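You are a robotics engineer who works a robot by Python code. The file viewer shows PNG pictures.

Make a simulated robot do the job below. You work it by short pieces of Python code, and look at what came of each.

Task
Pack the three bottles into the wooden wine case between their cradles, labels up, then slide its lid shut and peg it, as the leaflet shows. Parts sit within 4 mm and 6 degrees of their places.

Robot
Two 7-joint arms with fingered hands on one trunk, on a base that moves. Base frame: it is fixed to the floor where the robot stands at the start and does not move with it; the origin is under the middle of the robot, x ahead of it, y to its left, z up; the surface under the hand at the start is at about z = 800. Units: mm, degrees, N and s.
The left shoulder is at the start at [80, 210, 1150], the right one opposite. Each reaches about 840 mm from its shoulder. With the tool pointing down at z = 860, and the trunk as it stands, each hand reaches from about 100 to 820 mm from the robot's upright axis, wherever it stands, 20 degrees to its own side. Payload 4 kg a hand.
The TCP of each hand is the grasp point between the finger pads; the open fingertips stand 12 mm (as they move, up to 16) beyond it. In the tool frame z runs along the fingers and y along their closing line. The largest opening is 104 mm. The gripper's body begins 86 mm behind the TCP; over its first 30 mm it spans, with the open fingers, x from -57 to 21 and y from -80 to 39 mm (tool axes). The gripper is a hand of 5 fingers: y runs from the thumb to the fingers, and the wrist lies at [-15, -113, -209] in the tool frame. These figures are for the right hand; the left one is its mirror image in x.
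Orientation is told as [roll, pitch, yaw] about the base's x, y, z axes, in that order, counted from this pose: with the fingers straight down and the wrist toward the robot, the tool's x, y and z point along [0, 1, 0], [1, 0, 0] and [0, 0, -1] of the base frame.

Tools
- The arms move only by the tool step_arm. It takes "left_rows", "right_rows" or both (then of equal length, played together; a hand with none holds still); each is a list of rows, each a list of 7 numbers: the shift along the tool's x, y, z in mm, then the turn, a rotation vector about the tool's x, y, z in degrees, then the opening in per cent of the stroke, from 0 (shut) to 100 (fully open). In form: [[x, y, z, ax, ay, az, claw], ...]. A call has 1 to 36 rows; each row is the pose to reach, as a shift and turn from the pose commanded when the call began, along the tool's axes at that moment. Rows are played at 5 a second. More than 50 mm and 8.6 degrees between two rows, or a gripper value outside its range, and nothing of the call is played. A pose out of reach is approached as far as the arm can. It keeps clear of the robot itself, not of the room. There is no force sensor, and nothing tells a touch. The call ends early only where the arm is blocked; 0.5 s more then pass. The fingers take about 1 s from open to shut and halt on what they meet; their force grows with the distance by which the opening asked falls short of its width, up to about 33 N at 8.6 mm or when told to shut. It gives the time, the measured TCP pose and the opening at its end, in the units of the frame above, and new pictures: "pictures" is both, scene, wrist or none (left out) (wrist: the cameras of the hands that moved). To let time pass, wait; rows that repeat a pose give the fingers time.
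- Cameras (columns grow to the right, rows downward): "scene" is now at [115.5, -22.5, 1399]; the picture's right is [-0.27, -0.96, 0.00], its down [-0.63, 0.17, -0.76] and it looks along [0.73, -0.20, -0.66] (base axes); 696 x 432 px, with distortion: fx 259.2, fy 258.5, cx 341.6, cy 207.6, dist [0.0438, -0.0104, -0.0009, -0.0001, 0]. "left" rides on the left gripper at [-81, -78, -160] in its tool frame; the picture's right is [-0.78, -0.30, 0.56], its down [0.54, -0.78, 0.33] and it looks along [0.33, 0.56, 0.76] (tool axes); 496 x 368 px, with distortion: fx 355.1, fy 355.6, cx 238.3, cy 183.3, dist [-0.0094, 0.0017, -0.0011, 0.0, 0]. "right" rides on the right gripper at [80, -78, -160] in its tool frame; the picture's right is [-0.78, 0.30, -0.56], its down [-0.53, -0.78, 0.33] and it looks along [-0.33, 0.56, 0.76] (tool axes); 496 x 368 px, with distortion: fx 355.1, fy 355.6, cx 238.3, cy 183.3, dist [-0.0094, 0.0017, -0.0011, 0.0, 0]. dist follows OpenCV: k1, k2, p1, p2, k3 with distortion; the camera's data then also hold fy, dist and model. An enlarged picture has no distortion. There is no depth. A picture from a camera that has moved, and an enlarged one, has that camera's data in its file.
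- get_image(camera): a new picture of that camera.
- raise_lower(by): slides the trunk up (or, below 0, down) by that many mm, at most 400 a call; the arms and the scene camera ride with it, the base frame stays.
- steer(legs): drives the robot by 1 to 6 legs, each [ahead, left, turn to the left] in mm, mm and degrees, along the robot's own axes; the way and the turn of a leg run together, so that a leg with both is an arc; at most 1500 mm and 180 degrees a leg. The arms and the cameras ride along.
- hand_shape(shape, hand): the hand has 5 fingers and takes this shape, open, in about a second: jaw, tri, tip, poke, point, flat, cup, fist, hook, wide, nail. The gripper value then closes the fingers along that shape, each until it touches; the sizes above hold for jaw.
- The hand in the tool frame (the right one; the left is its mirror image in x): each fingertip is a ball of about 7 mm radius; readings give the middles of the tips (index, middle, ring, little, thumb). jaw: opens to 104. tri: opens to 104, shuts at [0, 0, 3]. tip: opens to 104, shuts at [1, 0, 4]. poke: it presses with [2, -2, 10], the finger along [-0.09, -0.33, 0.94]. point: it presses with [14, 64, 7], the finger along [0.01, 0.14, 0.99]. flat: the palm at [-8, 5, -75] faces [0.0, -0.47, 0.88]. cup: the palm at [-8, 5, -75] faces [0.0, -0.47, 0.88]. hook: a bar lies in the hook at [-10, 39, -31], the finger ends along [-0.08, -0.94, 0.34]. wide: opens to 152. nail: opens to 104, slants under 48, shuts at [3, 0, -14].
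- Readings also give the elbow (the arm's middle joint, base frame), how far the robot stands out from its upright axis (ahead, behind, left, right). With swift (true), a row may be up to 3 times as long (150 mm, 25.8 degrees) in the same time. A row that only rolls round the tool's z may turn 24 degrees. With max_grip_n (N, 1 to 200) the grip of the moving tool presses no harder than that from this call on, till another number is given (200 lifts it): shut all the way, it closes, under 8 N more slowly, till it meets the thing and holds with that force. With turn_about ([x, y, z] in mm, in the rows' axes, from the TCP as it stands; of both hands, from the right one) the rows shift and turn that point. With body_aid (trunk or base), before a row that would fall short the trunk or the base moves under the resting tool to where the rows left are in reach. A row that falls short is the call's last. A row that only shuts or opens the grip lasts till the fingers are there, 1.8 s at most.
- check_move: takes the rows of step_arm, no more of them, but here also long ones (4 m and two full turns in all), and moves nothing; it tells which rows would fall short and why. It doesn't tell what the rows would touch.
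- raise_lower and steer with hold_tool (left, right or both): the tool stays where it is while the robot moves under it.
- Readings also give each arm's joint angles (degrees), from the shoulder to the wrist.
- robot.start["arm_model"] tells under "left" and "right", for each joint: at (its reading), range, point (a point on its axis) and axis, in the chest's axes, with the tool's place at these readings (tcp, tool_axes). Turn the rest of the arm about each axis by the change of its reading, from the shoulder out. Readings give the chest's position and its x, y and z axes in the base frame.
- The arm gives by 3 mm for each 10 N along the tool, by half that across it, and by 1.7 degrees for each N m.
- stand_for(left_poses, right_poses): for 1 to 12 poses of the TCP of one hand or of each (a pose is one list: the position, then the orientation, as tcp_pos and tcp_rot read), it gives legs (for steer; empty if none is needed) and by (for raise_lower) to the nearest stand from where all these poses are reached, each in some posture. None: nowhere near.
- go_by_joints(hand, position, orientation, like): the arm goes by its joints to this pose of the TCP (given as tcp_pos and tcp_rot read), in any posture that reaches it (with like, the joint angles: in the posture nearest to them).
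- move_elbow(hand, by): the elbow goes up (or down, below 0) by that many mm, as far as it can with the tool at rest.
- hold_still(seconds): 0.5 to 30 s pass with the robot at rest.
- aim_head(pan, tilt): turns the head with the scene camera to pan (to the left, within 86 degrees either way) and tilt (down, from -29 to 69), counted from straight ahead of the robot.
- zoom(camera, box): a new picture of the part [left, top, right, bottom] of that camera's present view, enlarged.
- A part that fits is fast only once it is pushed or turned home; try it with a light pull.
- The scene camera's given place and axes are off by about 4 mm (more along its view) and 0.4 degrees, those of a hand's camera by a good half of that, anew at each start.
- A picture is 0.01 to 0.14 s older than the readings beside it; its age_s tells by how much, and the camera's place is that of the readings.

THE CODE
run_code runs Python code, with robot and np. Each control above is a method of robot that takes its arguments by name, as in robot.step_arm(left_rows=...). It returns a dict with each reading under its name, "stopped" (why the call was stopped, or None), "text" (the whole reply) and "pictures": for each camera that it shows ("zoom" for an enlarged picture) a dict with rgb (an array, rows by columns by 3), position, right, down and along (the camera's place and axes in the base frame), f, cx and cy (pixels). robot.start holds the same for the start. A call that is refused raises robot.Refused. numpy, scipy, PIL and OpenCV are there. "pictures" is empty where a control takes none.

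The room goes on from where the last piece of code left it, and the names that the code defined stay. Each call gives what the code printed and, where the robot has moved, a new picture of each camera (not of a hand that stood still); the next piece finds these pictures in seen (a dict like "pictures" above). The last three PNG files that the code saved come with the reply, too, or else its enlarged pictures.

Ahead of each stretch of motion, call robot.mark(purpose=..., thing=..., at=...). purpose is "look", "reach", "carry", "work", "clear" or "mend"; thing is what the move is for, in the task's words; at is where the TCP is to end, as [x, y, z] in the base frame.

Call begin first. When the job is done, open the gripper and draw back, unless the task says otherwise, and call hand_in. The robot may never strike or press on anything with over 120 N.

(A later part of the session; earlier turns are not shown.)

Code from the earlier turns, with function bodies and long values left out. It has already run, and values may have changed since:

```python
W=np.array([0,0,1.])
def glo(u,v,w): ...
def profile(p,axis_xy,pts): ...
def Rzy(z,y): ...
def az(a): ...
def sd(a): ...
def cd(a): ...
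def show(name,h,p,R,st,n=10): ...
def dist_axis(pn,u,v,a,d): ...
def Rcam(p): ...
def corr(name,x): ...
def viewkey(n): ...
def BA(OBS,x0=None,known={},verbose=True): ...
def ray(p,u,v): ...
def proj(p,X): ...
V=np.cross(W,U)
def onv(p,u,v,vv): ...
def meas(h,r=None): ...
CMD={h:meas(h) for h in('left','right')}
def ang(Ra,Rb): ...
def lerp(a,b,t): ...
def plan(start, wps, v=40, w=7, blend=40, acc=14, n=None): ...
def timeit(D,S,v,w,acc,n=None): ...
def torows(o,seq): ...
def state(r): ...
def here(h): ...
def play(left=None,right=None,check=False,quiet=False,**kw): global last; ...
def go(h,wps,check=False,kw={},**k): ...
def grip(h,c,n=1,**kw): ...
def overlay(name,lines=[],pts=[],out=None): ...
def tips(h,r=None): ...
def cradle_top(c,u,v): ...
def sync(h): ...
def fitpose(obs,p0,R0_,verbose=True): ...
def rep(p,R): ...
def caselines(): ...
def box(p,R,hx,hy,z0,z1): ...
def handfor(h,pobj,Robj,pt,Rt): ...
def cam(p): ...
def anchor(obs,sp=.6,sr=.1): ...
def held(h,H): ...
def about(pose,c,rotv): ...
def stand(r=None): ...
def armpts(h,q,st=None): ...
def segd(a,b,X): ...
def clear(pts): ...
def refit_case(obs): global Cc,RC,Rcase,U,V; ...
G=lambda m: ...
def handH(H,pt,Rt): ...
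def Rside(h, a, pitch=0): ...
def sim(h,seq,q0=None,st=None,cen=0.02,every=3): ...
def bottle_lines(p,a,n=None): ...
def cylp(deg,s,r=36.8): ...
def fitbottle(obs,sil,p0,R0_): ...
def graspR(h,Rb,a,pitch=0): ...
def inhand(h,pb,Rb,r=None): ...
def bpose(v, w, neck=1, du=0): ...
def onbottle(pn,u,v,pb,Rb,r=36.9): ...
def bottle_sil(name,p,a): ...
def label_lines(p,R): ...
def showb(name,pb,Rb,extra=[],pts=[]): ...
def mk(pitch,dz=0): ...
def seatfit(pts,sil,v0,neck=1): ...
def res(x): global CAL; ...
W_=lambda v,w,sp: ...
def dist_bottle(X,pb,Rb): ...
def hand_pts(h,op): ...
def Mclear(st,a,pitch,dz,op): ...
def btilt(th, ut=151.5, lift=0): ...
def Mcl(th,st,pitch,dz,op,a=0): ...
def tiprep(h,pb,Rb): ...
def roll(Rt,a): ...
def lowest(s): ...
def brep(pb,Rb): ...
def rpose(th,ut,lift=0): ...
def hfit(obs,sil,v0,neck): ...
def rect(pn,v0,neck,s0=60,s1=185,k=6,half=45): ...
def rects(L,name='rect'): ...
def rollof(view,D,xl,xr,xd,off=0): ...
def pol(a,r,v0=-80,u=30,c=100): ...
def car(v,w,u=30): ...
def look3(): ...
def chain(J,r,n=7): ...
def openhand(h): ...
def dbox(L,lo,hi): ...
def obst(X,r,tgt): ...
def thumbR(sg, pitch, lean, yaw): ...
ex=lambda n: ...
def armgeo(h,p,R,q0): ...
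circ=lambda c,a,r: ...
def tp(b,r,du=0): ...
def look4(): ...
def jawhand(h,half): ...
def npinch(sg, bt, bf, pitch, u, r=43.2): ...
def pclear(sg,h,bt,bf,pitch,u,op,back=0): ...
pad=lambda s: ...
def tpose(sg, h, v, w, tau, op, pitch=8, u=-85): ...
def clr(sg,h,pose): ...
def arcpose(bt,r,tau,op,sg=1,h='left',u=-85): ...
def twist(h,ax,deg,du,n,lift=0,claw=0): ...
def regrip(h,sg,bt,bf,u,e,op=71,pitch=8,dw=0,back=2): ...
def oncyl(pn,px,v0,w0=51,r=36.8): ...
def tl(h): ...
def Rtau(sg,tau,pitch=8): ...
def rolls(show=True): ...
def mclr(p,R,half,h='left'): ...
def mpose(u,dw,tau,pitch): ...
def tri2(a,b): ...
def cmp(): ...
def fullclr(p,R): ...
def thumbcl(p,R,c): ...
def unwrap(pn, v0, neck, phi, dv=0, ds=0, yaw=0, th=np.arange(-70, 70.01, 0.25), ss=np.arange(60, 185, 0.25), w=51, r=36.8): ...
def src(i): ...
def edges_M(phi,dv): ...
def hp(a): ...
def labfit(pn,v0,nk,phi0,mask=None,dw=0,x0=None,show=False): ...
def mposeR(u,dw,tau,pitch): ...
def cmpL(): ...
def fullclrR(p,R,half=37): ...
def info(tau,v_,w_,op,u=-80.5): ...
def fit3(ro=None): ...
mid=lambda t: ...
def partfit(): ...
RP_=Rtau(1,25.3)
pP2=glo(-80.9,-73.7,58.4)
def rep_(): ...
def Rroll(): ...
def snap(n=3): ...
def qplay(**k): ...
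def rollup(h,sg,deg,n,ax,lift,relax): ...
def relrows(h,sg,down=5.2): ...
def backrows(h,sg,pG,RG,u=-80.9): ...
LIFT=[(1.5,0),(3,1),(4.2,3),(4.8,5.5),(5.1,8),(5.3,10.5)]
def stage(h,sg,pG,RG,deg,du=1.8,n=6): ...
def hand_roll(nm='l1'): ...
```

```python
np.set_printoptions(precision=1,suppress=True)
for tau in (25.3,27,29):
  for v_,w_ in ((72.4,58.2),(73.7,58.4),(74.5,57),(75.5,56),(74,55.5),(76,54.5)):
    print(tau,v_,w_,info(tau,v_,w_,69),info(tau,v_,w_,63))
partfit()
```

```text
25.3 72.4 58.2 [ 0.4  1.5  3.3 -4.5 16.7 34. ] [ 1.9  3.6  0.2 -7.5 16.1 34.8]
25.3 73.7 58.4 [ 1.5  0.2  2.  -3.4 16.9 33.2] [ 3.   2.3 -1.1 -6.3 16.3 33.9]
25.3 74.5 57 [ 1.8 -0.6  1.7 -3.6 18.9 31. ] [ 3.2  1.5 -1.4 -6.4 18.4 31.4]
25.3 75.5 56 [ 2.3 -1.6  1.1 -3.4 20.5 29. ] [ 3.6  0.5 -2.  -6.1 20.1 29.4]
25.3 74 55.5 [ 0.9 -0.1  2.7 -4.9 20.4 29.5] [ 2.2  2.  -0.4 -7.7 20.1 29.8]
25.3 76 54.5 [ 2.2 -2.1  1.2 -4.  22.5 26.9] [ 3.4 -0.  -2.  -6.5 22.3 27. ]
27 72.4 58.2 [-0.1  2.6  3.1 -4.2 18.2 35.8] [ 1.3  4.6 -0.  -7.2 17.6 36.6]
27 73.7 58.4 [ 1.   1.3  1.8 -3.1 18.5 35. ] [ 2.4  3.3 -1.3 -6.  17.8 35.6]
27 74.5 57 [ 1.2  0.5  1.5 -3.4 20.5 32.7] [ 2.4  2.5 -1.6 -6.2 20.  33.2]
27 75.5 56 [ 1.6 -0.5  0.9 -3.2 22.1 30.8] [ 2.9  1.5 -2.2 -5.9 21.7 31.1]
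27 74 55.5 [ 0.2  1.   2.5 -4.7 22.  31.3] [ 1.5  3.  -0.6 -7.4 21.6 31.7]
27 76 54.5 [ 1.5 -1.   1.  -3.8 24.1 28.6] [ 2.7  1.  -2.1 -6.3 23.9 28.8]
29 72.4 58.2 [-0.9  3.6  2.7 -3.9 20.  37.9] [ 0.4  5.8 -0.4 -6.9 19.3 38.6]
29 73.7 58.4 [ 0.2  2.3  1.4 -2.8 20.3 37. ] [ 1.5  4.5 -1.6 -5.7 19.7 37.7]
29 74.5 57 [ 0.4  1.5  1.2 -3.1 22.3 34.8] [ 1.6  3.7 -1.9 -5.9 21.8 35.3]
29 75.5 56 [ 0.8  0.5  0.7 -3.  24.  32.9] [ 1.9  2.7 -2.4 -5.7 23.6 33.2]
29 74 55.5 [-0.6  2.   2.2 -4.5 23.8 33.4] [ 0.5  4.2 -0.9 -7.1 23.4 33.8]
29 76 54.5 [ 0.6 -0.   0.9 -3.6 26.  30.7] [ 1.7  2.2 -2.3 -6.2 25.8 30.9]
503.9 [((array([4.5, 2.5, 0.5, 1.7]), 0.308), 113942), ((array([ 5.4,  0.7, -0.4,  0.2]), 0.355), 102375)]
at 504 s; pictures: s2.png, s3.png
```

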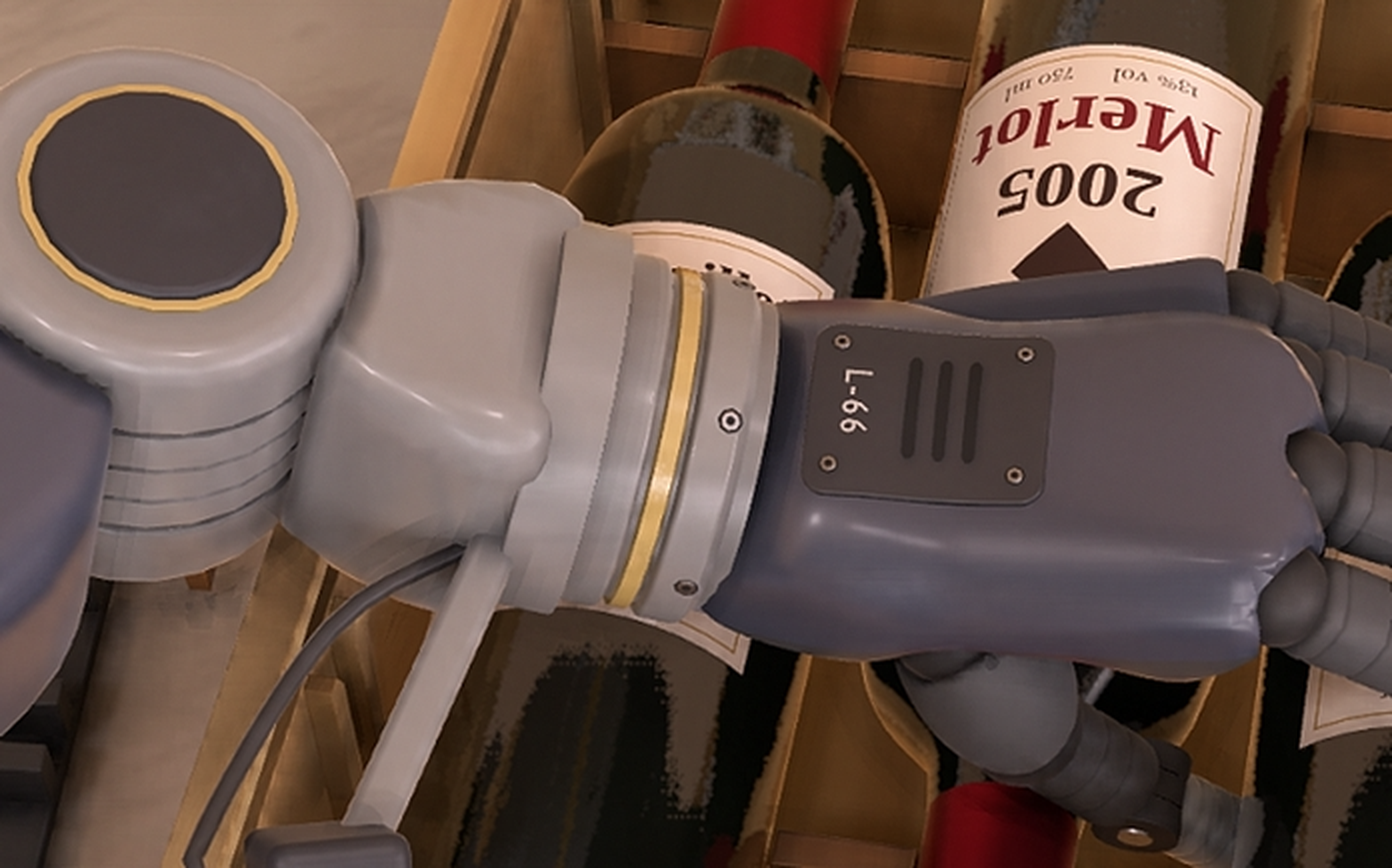

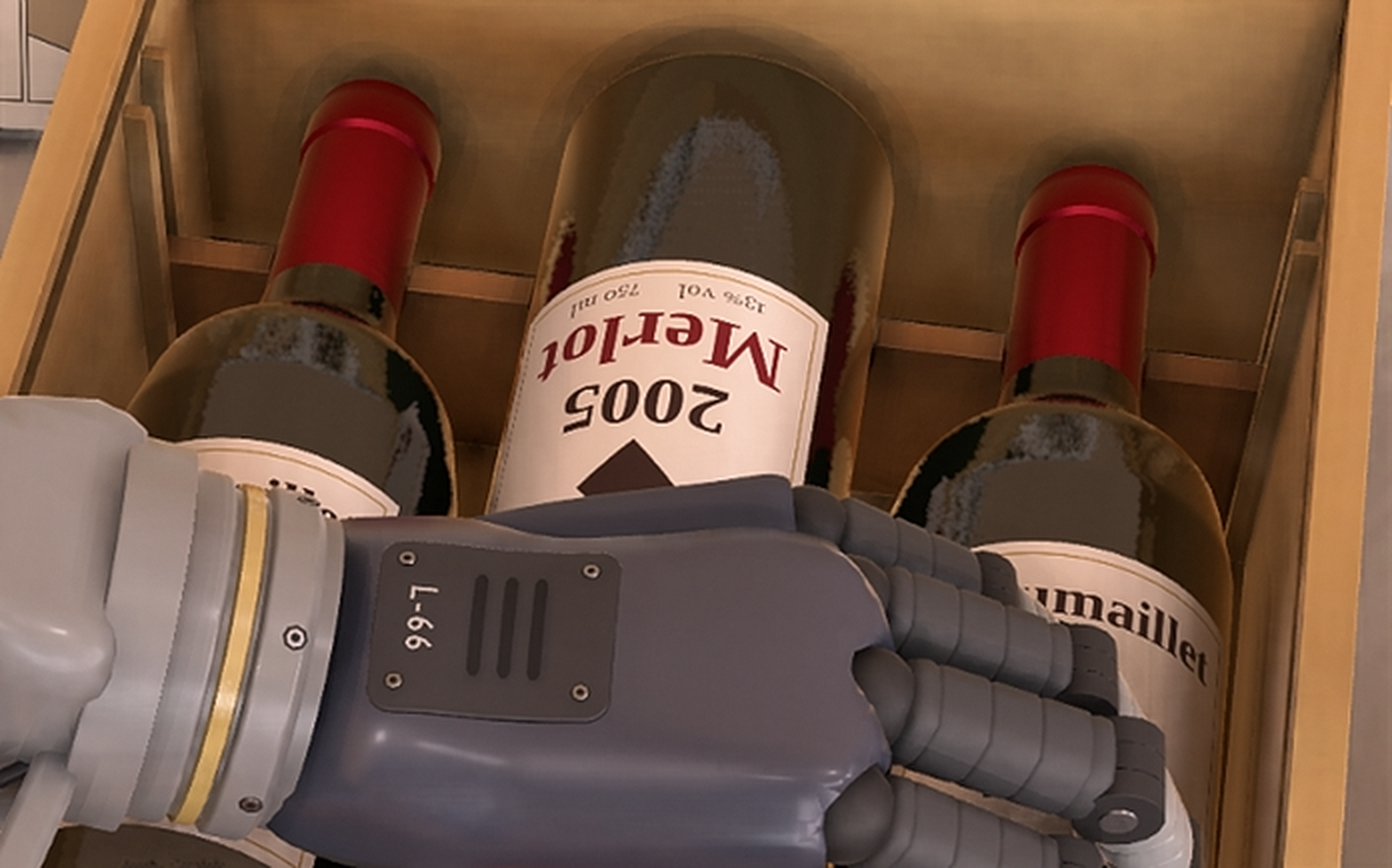

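```python
pP3=glo(-80.9,-75.2,56.0);RP3=Rtau(1,26.2)
robot.mark(purpose="mend",thing="right-hand bottle: roll its label up",at=list(map(float,pP3)))
pa,Ra=CMD['left'];y=Ra[:,1]
rows=[(pa-W*2.5+y*1.5,Ra,66),(pa-W*4+y*4,Ra,72)]+backrows('left',1,pP3,RP3)[:2]+[(glo(-80.9,-73.8,59),Rtau(1,26.8),70),(pP3,RP3,69),(pP3,RP3,69)]
qplay(left=rows);rep_()
qplay(left=[(pP3,RP3,0)]*4);rep_();snap()
```

```text
t 505.7 tcp [-79.4 -74.1  60.1] tau 27.3 err [1.5 1.1 4.1] tips y [ 43.9  41.   44.6 -40.5] w 69.6
t 507.0 tcp [-79.2 -74.   60.1] tau 27.1 err [1.7 1.2 4.1] tips y [ 41.1  40.3  38.2 -37.5] w 55.5
at 507 s; pictures: scene, left, cmp.png, l0.png, rect1.png
```

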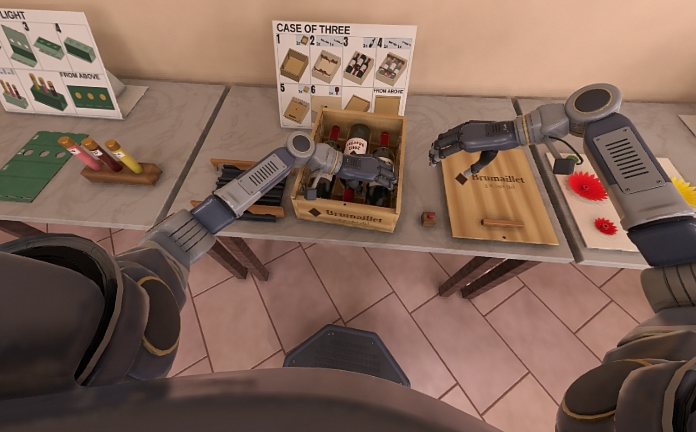

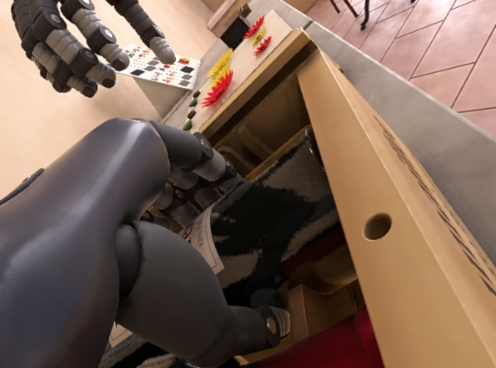

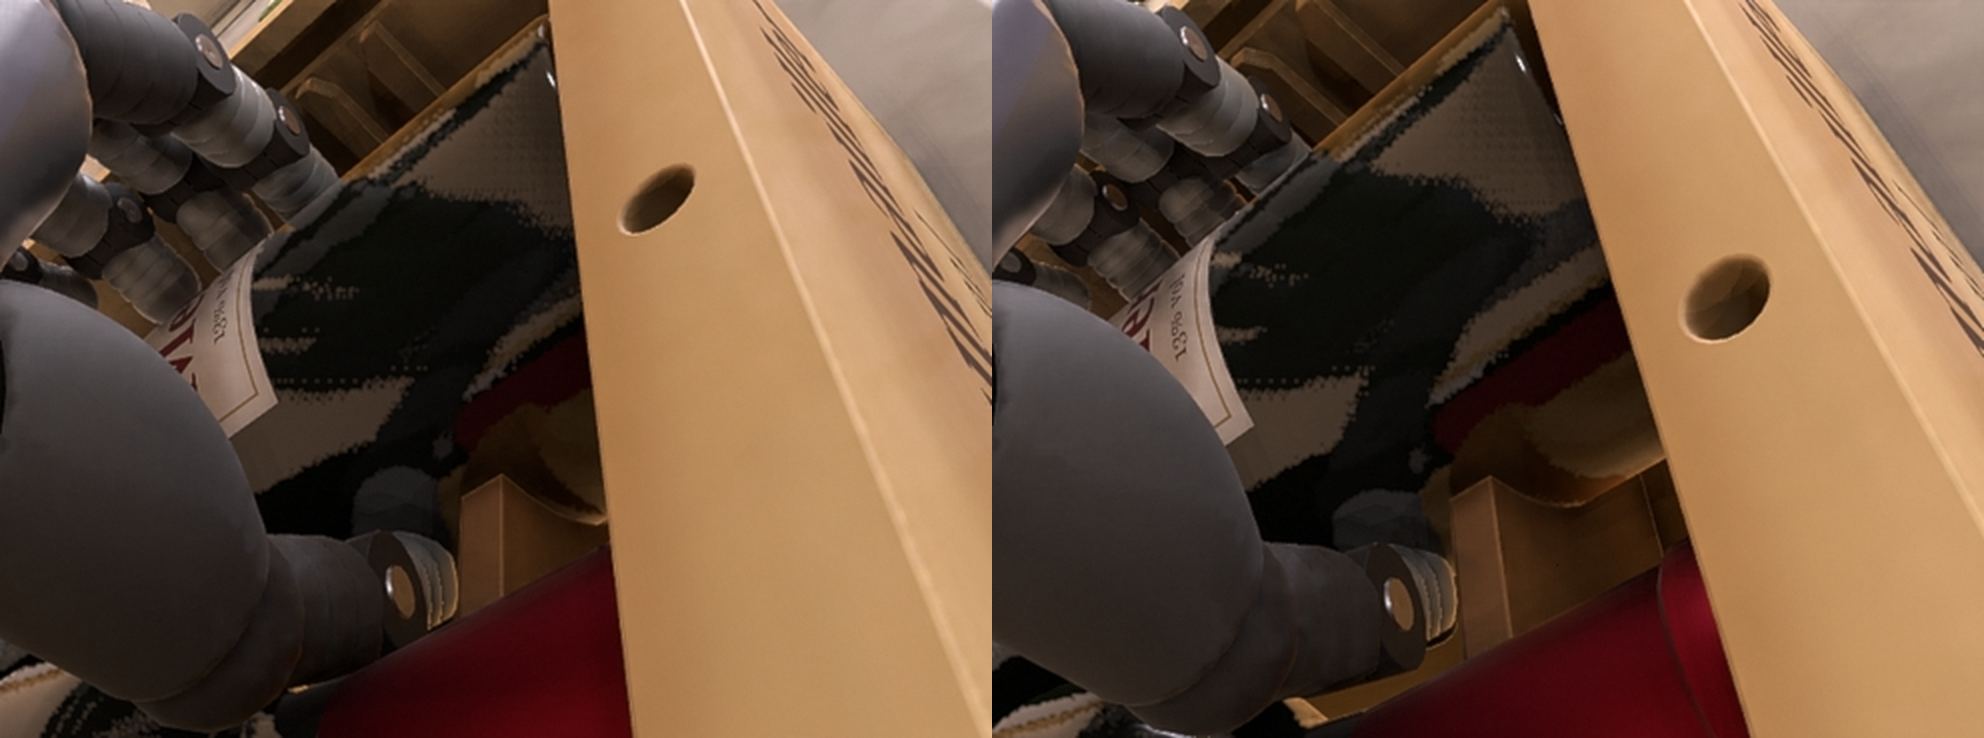

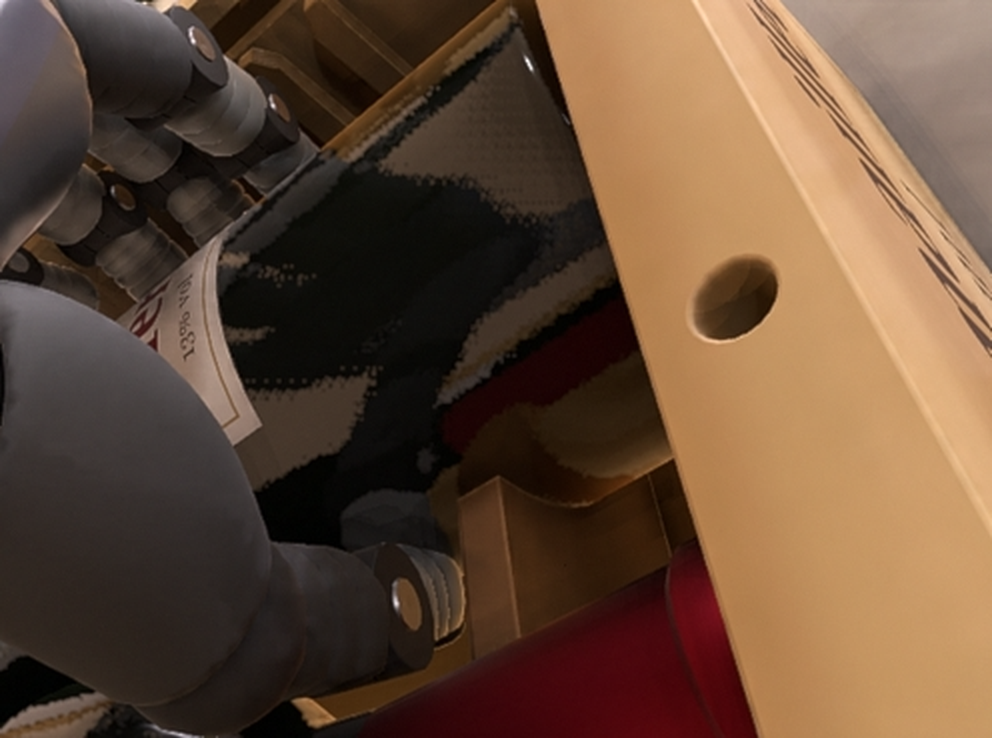

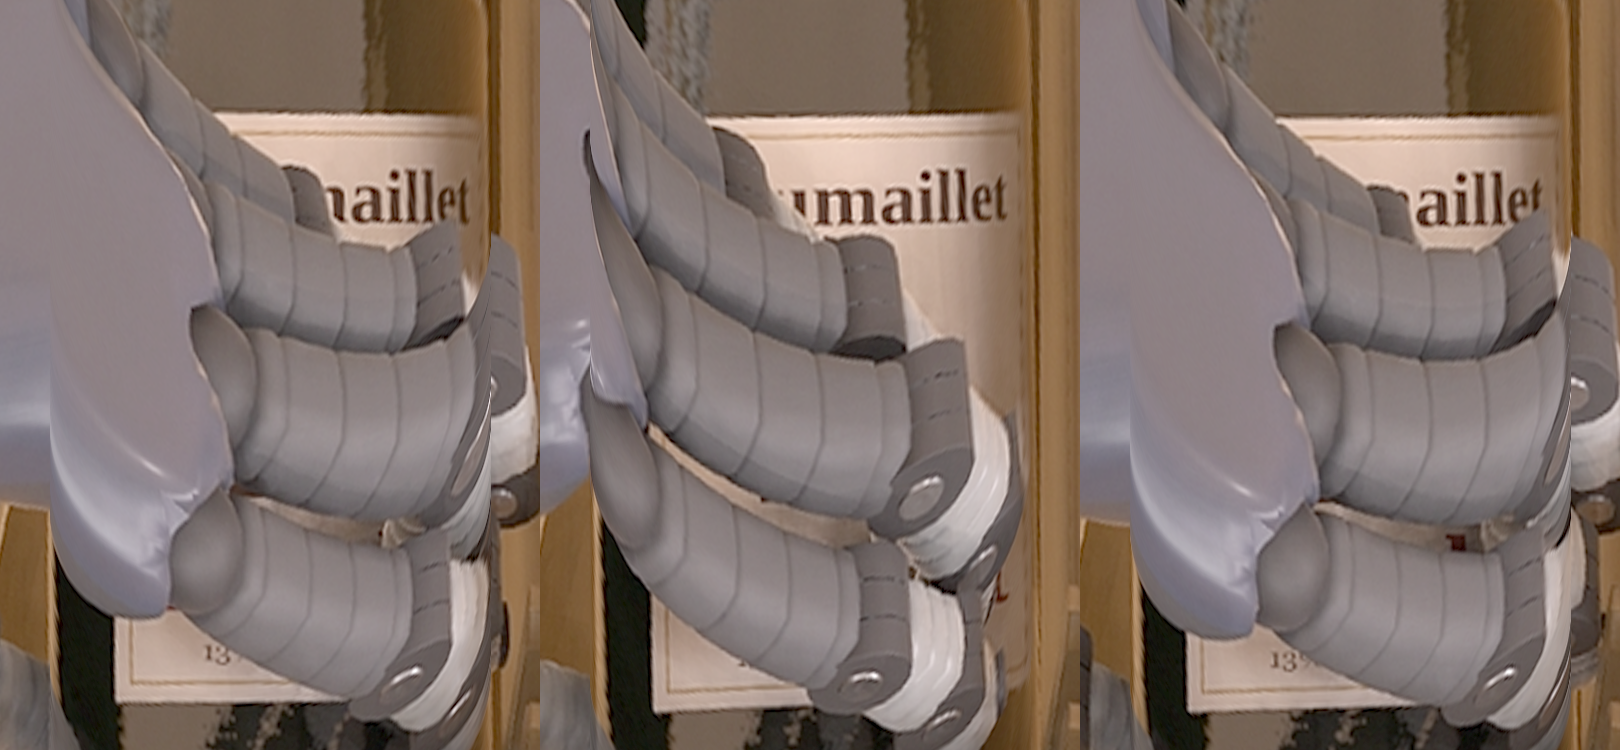

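```python
robot.mark(purpose="mend",thing="right-hand bottle: draw it off the side wall",at=list(map(float,pP2)))
R_=Rtau(1,26.2)
qplay(left=[(glo(-80.9,v,w),R_,0) for v,w in((-72.5,57.5),(-69.5,58.6),(-67.3,59),(-67.3,59))]);rep_();snap();partfit()
```

```text
t 507.9 tcp [-79.5 -73.4  59.3] tau 26.6 err [ 1.4 -6.1  0.3] tips y [ 41.   40.4  38.2 -35.7] w 54.8
507.9 [((array([ 6.4, -0.6, -0. , -0.1]), 0.304), 159312), ((array([ 5.2,  0.5, -0.5,  0.2]), 0.353), 94081)]
at 508 s; pictures: scene, rect1.png, s2.png, s3.png
```

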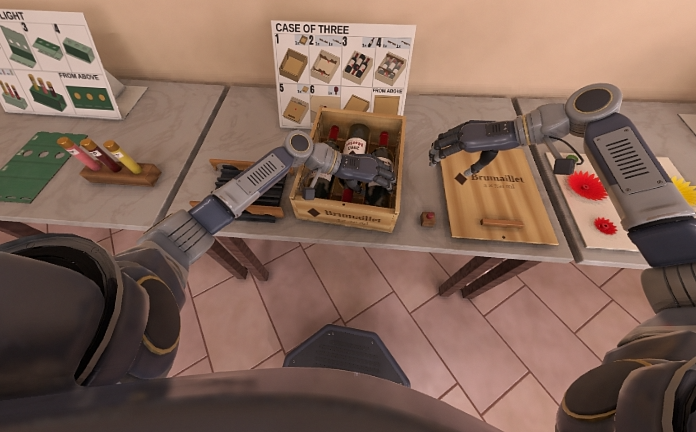

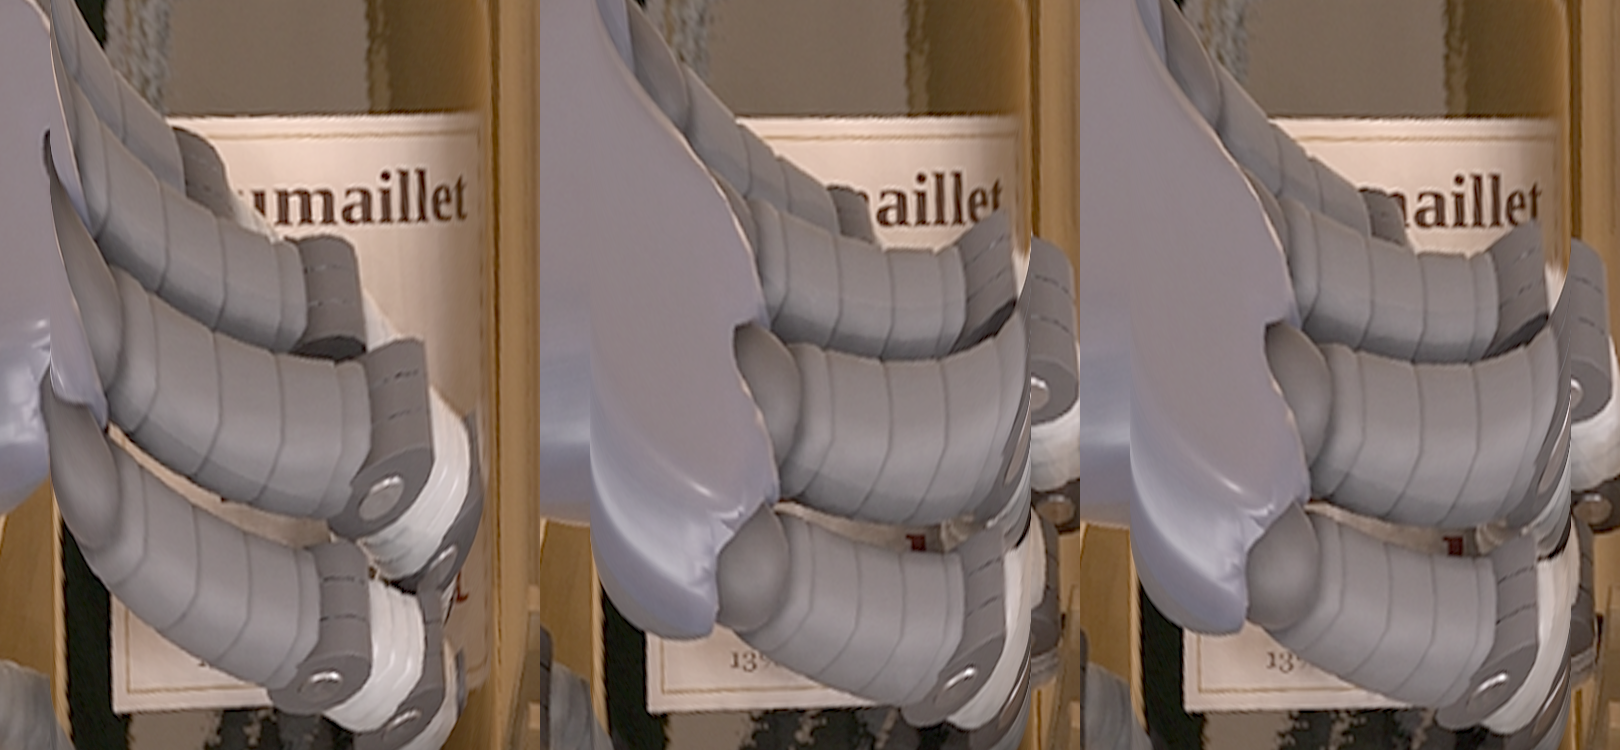

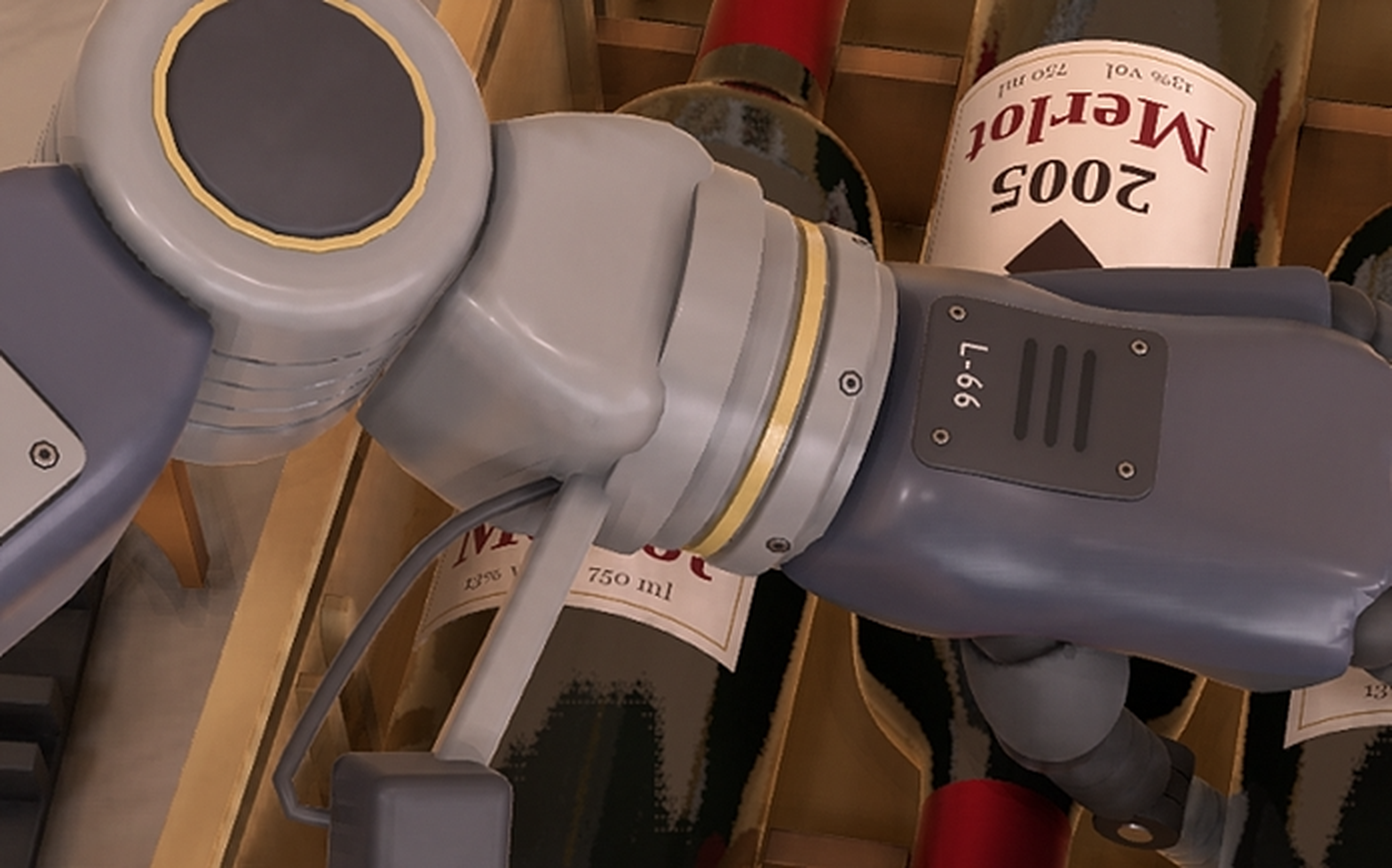

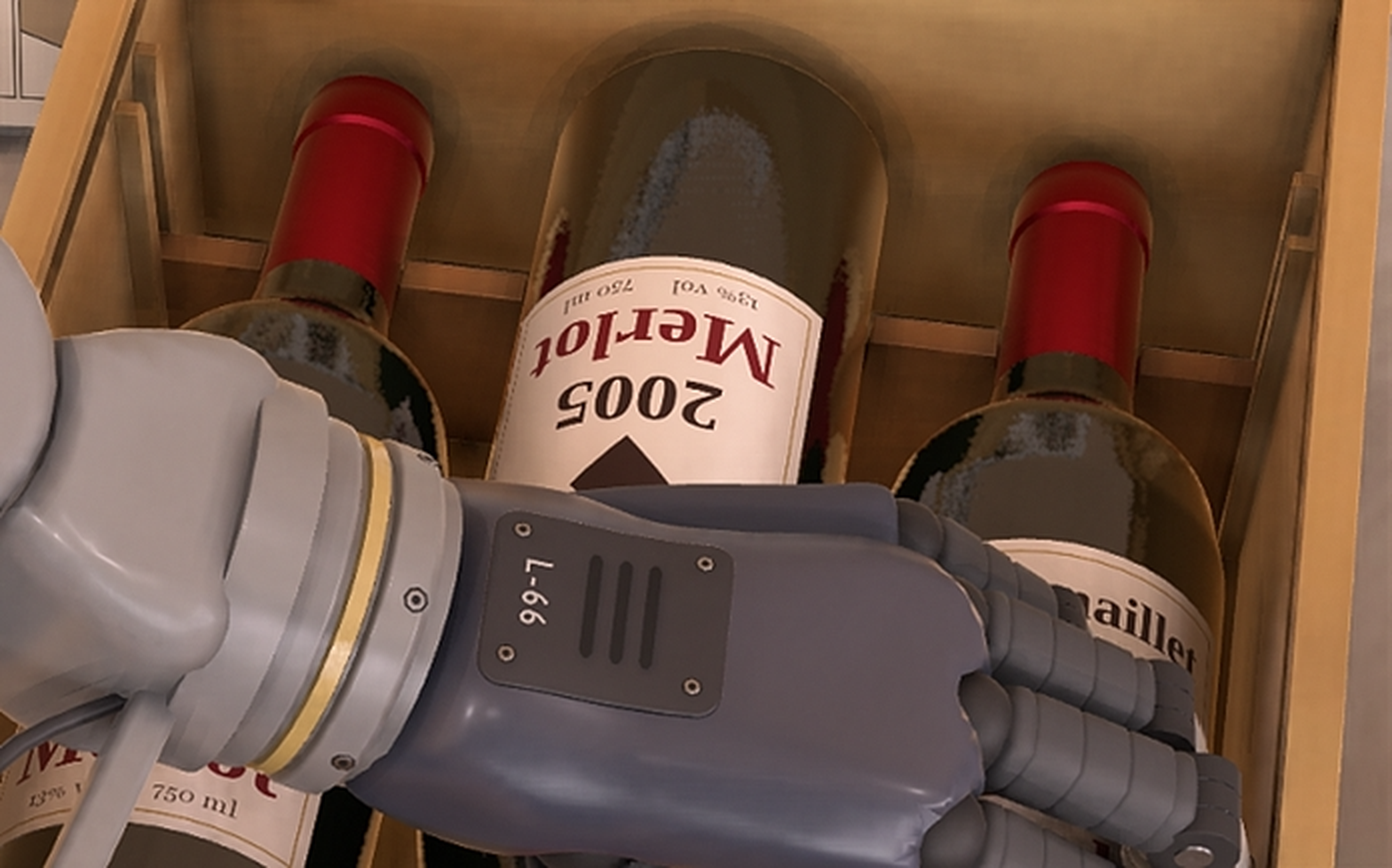

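```python
pP4=glo(-81.2,-74.6,56.8);RP4=Rtau(1,28.4)
robot.mark(purpose="mend",thing="right-hand bottle: roll its label up",at=list(map(float,pP4)))
qplay(left=[(glo(-80.9,-71,59),R_,0),(glo(-80.9,-73,59.5),Rtau(1,27.2),66),(glo(-81,-74,59.5),Rtau(1,28.4),69),(pP4+W*1,RP4,69),(pP4,RP4,69),(pP4,RP4,69)]+[(pP4,RP4,0)]*4);rep_();snap()
```

```text
t 510.4 tcp [-80.  -73.6  58.3] tau 28.5 err [1.2 1.  1.5] tips y [ 42.7  42.2  39.2 -35.7] w 56.8
at 510 s; pictures: scene, cmp.png, l0.png, rect1.png
```

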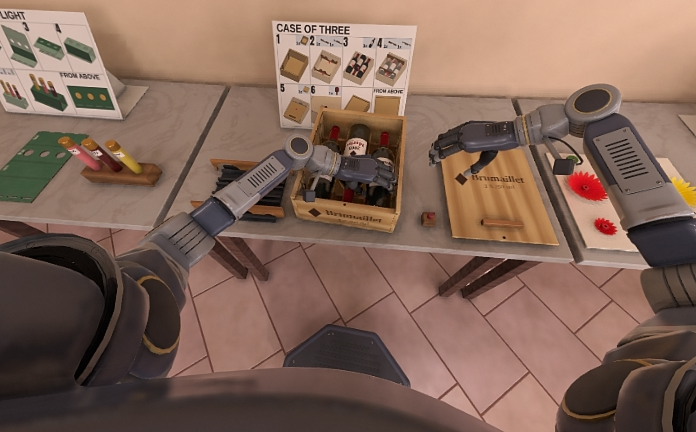

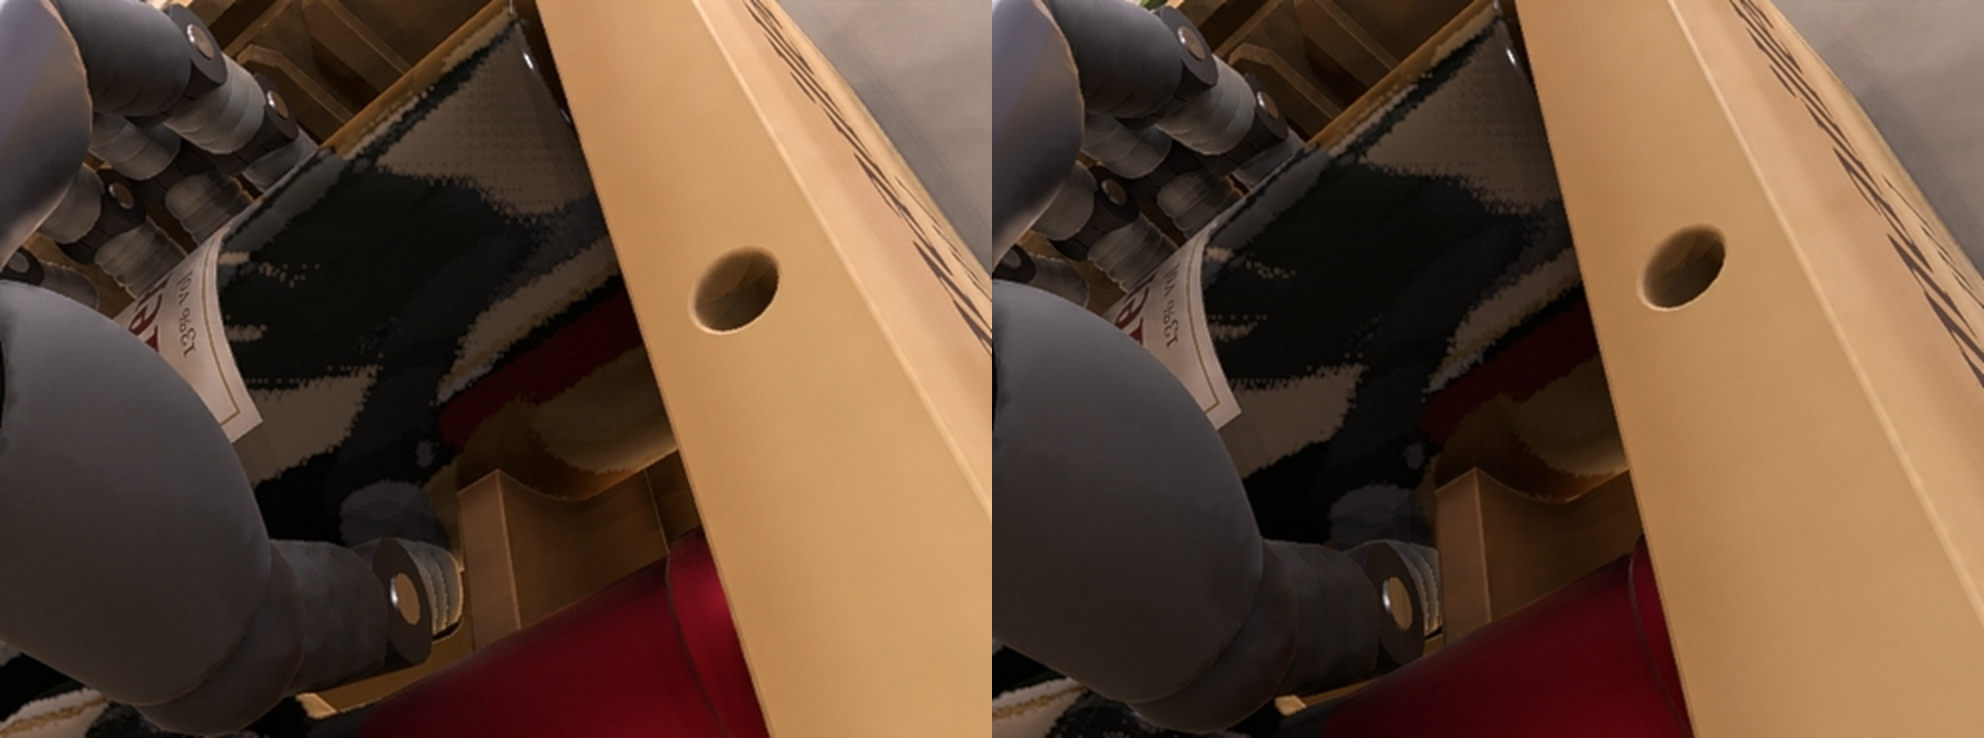

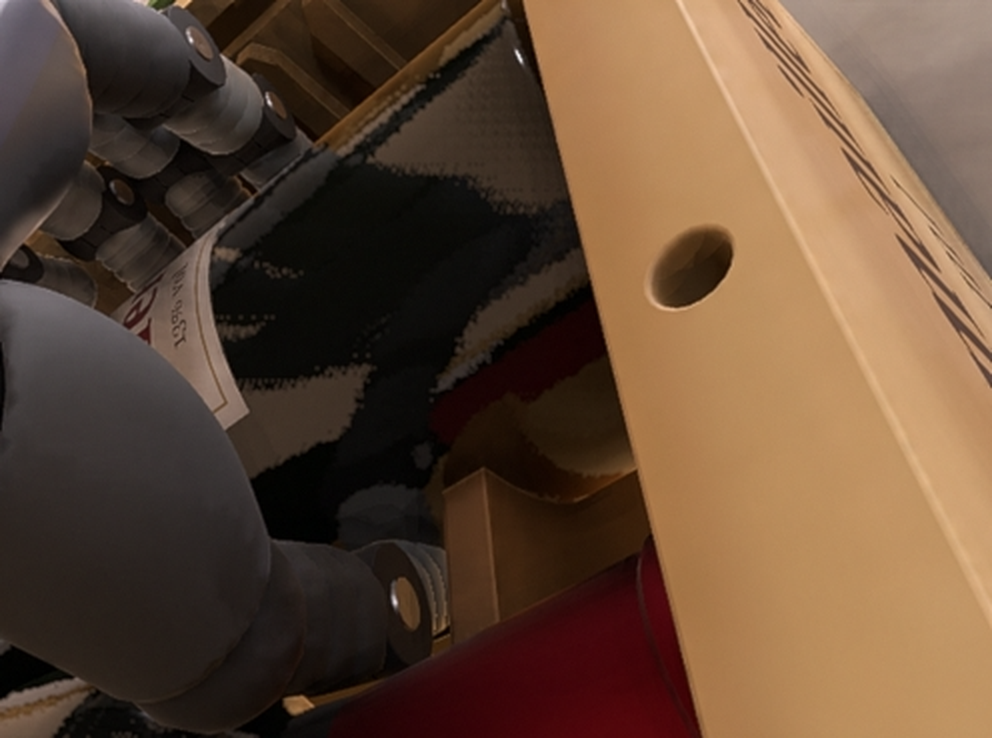

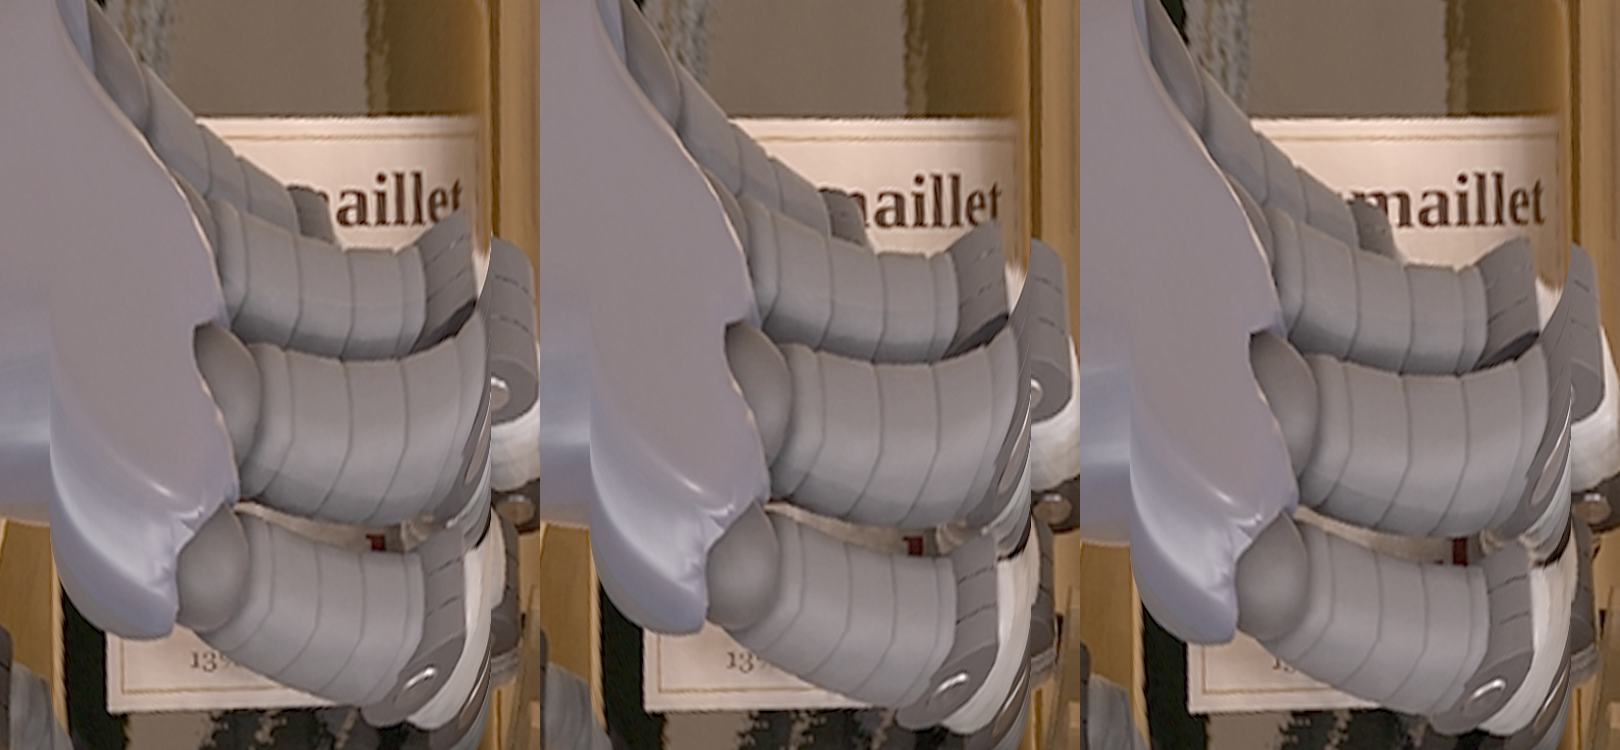

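```python
qplay(left=[(pP4+V*a*1.15+W*b*1.03,RP4,0) for a,b in LIFT]);rep_();snap()
```

```text
t 512.0 tcp [-79.3 -70.   62.1] tau 28.0 err [ 1.9 -1.5 -5.5] tips y [ 39.6  39.1  38.1 -34.5] w 52.8
at 512 s; pictures: scene, left, cmp.png, l0.png, rect1.png
```

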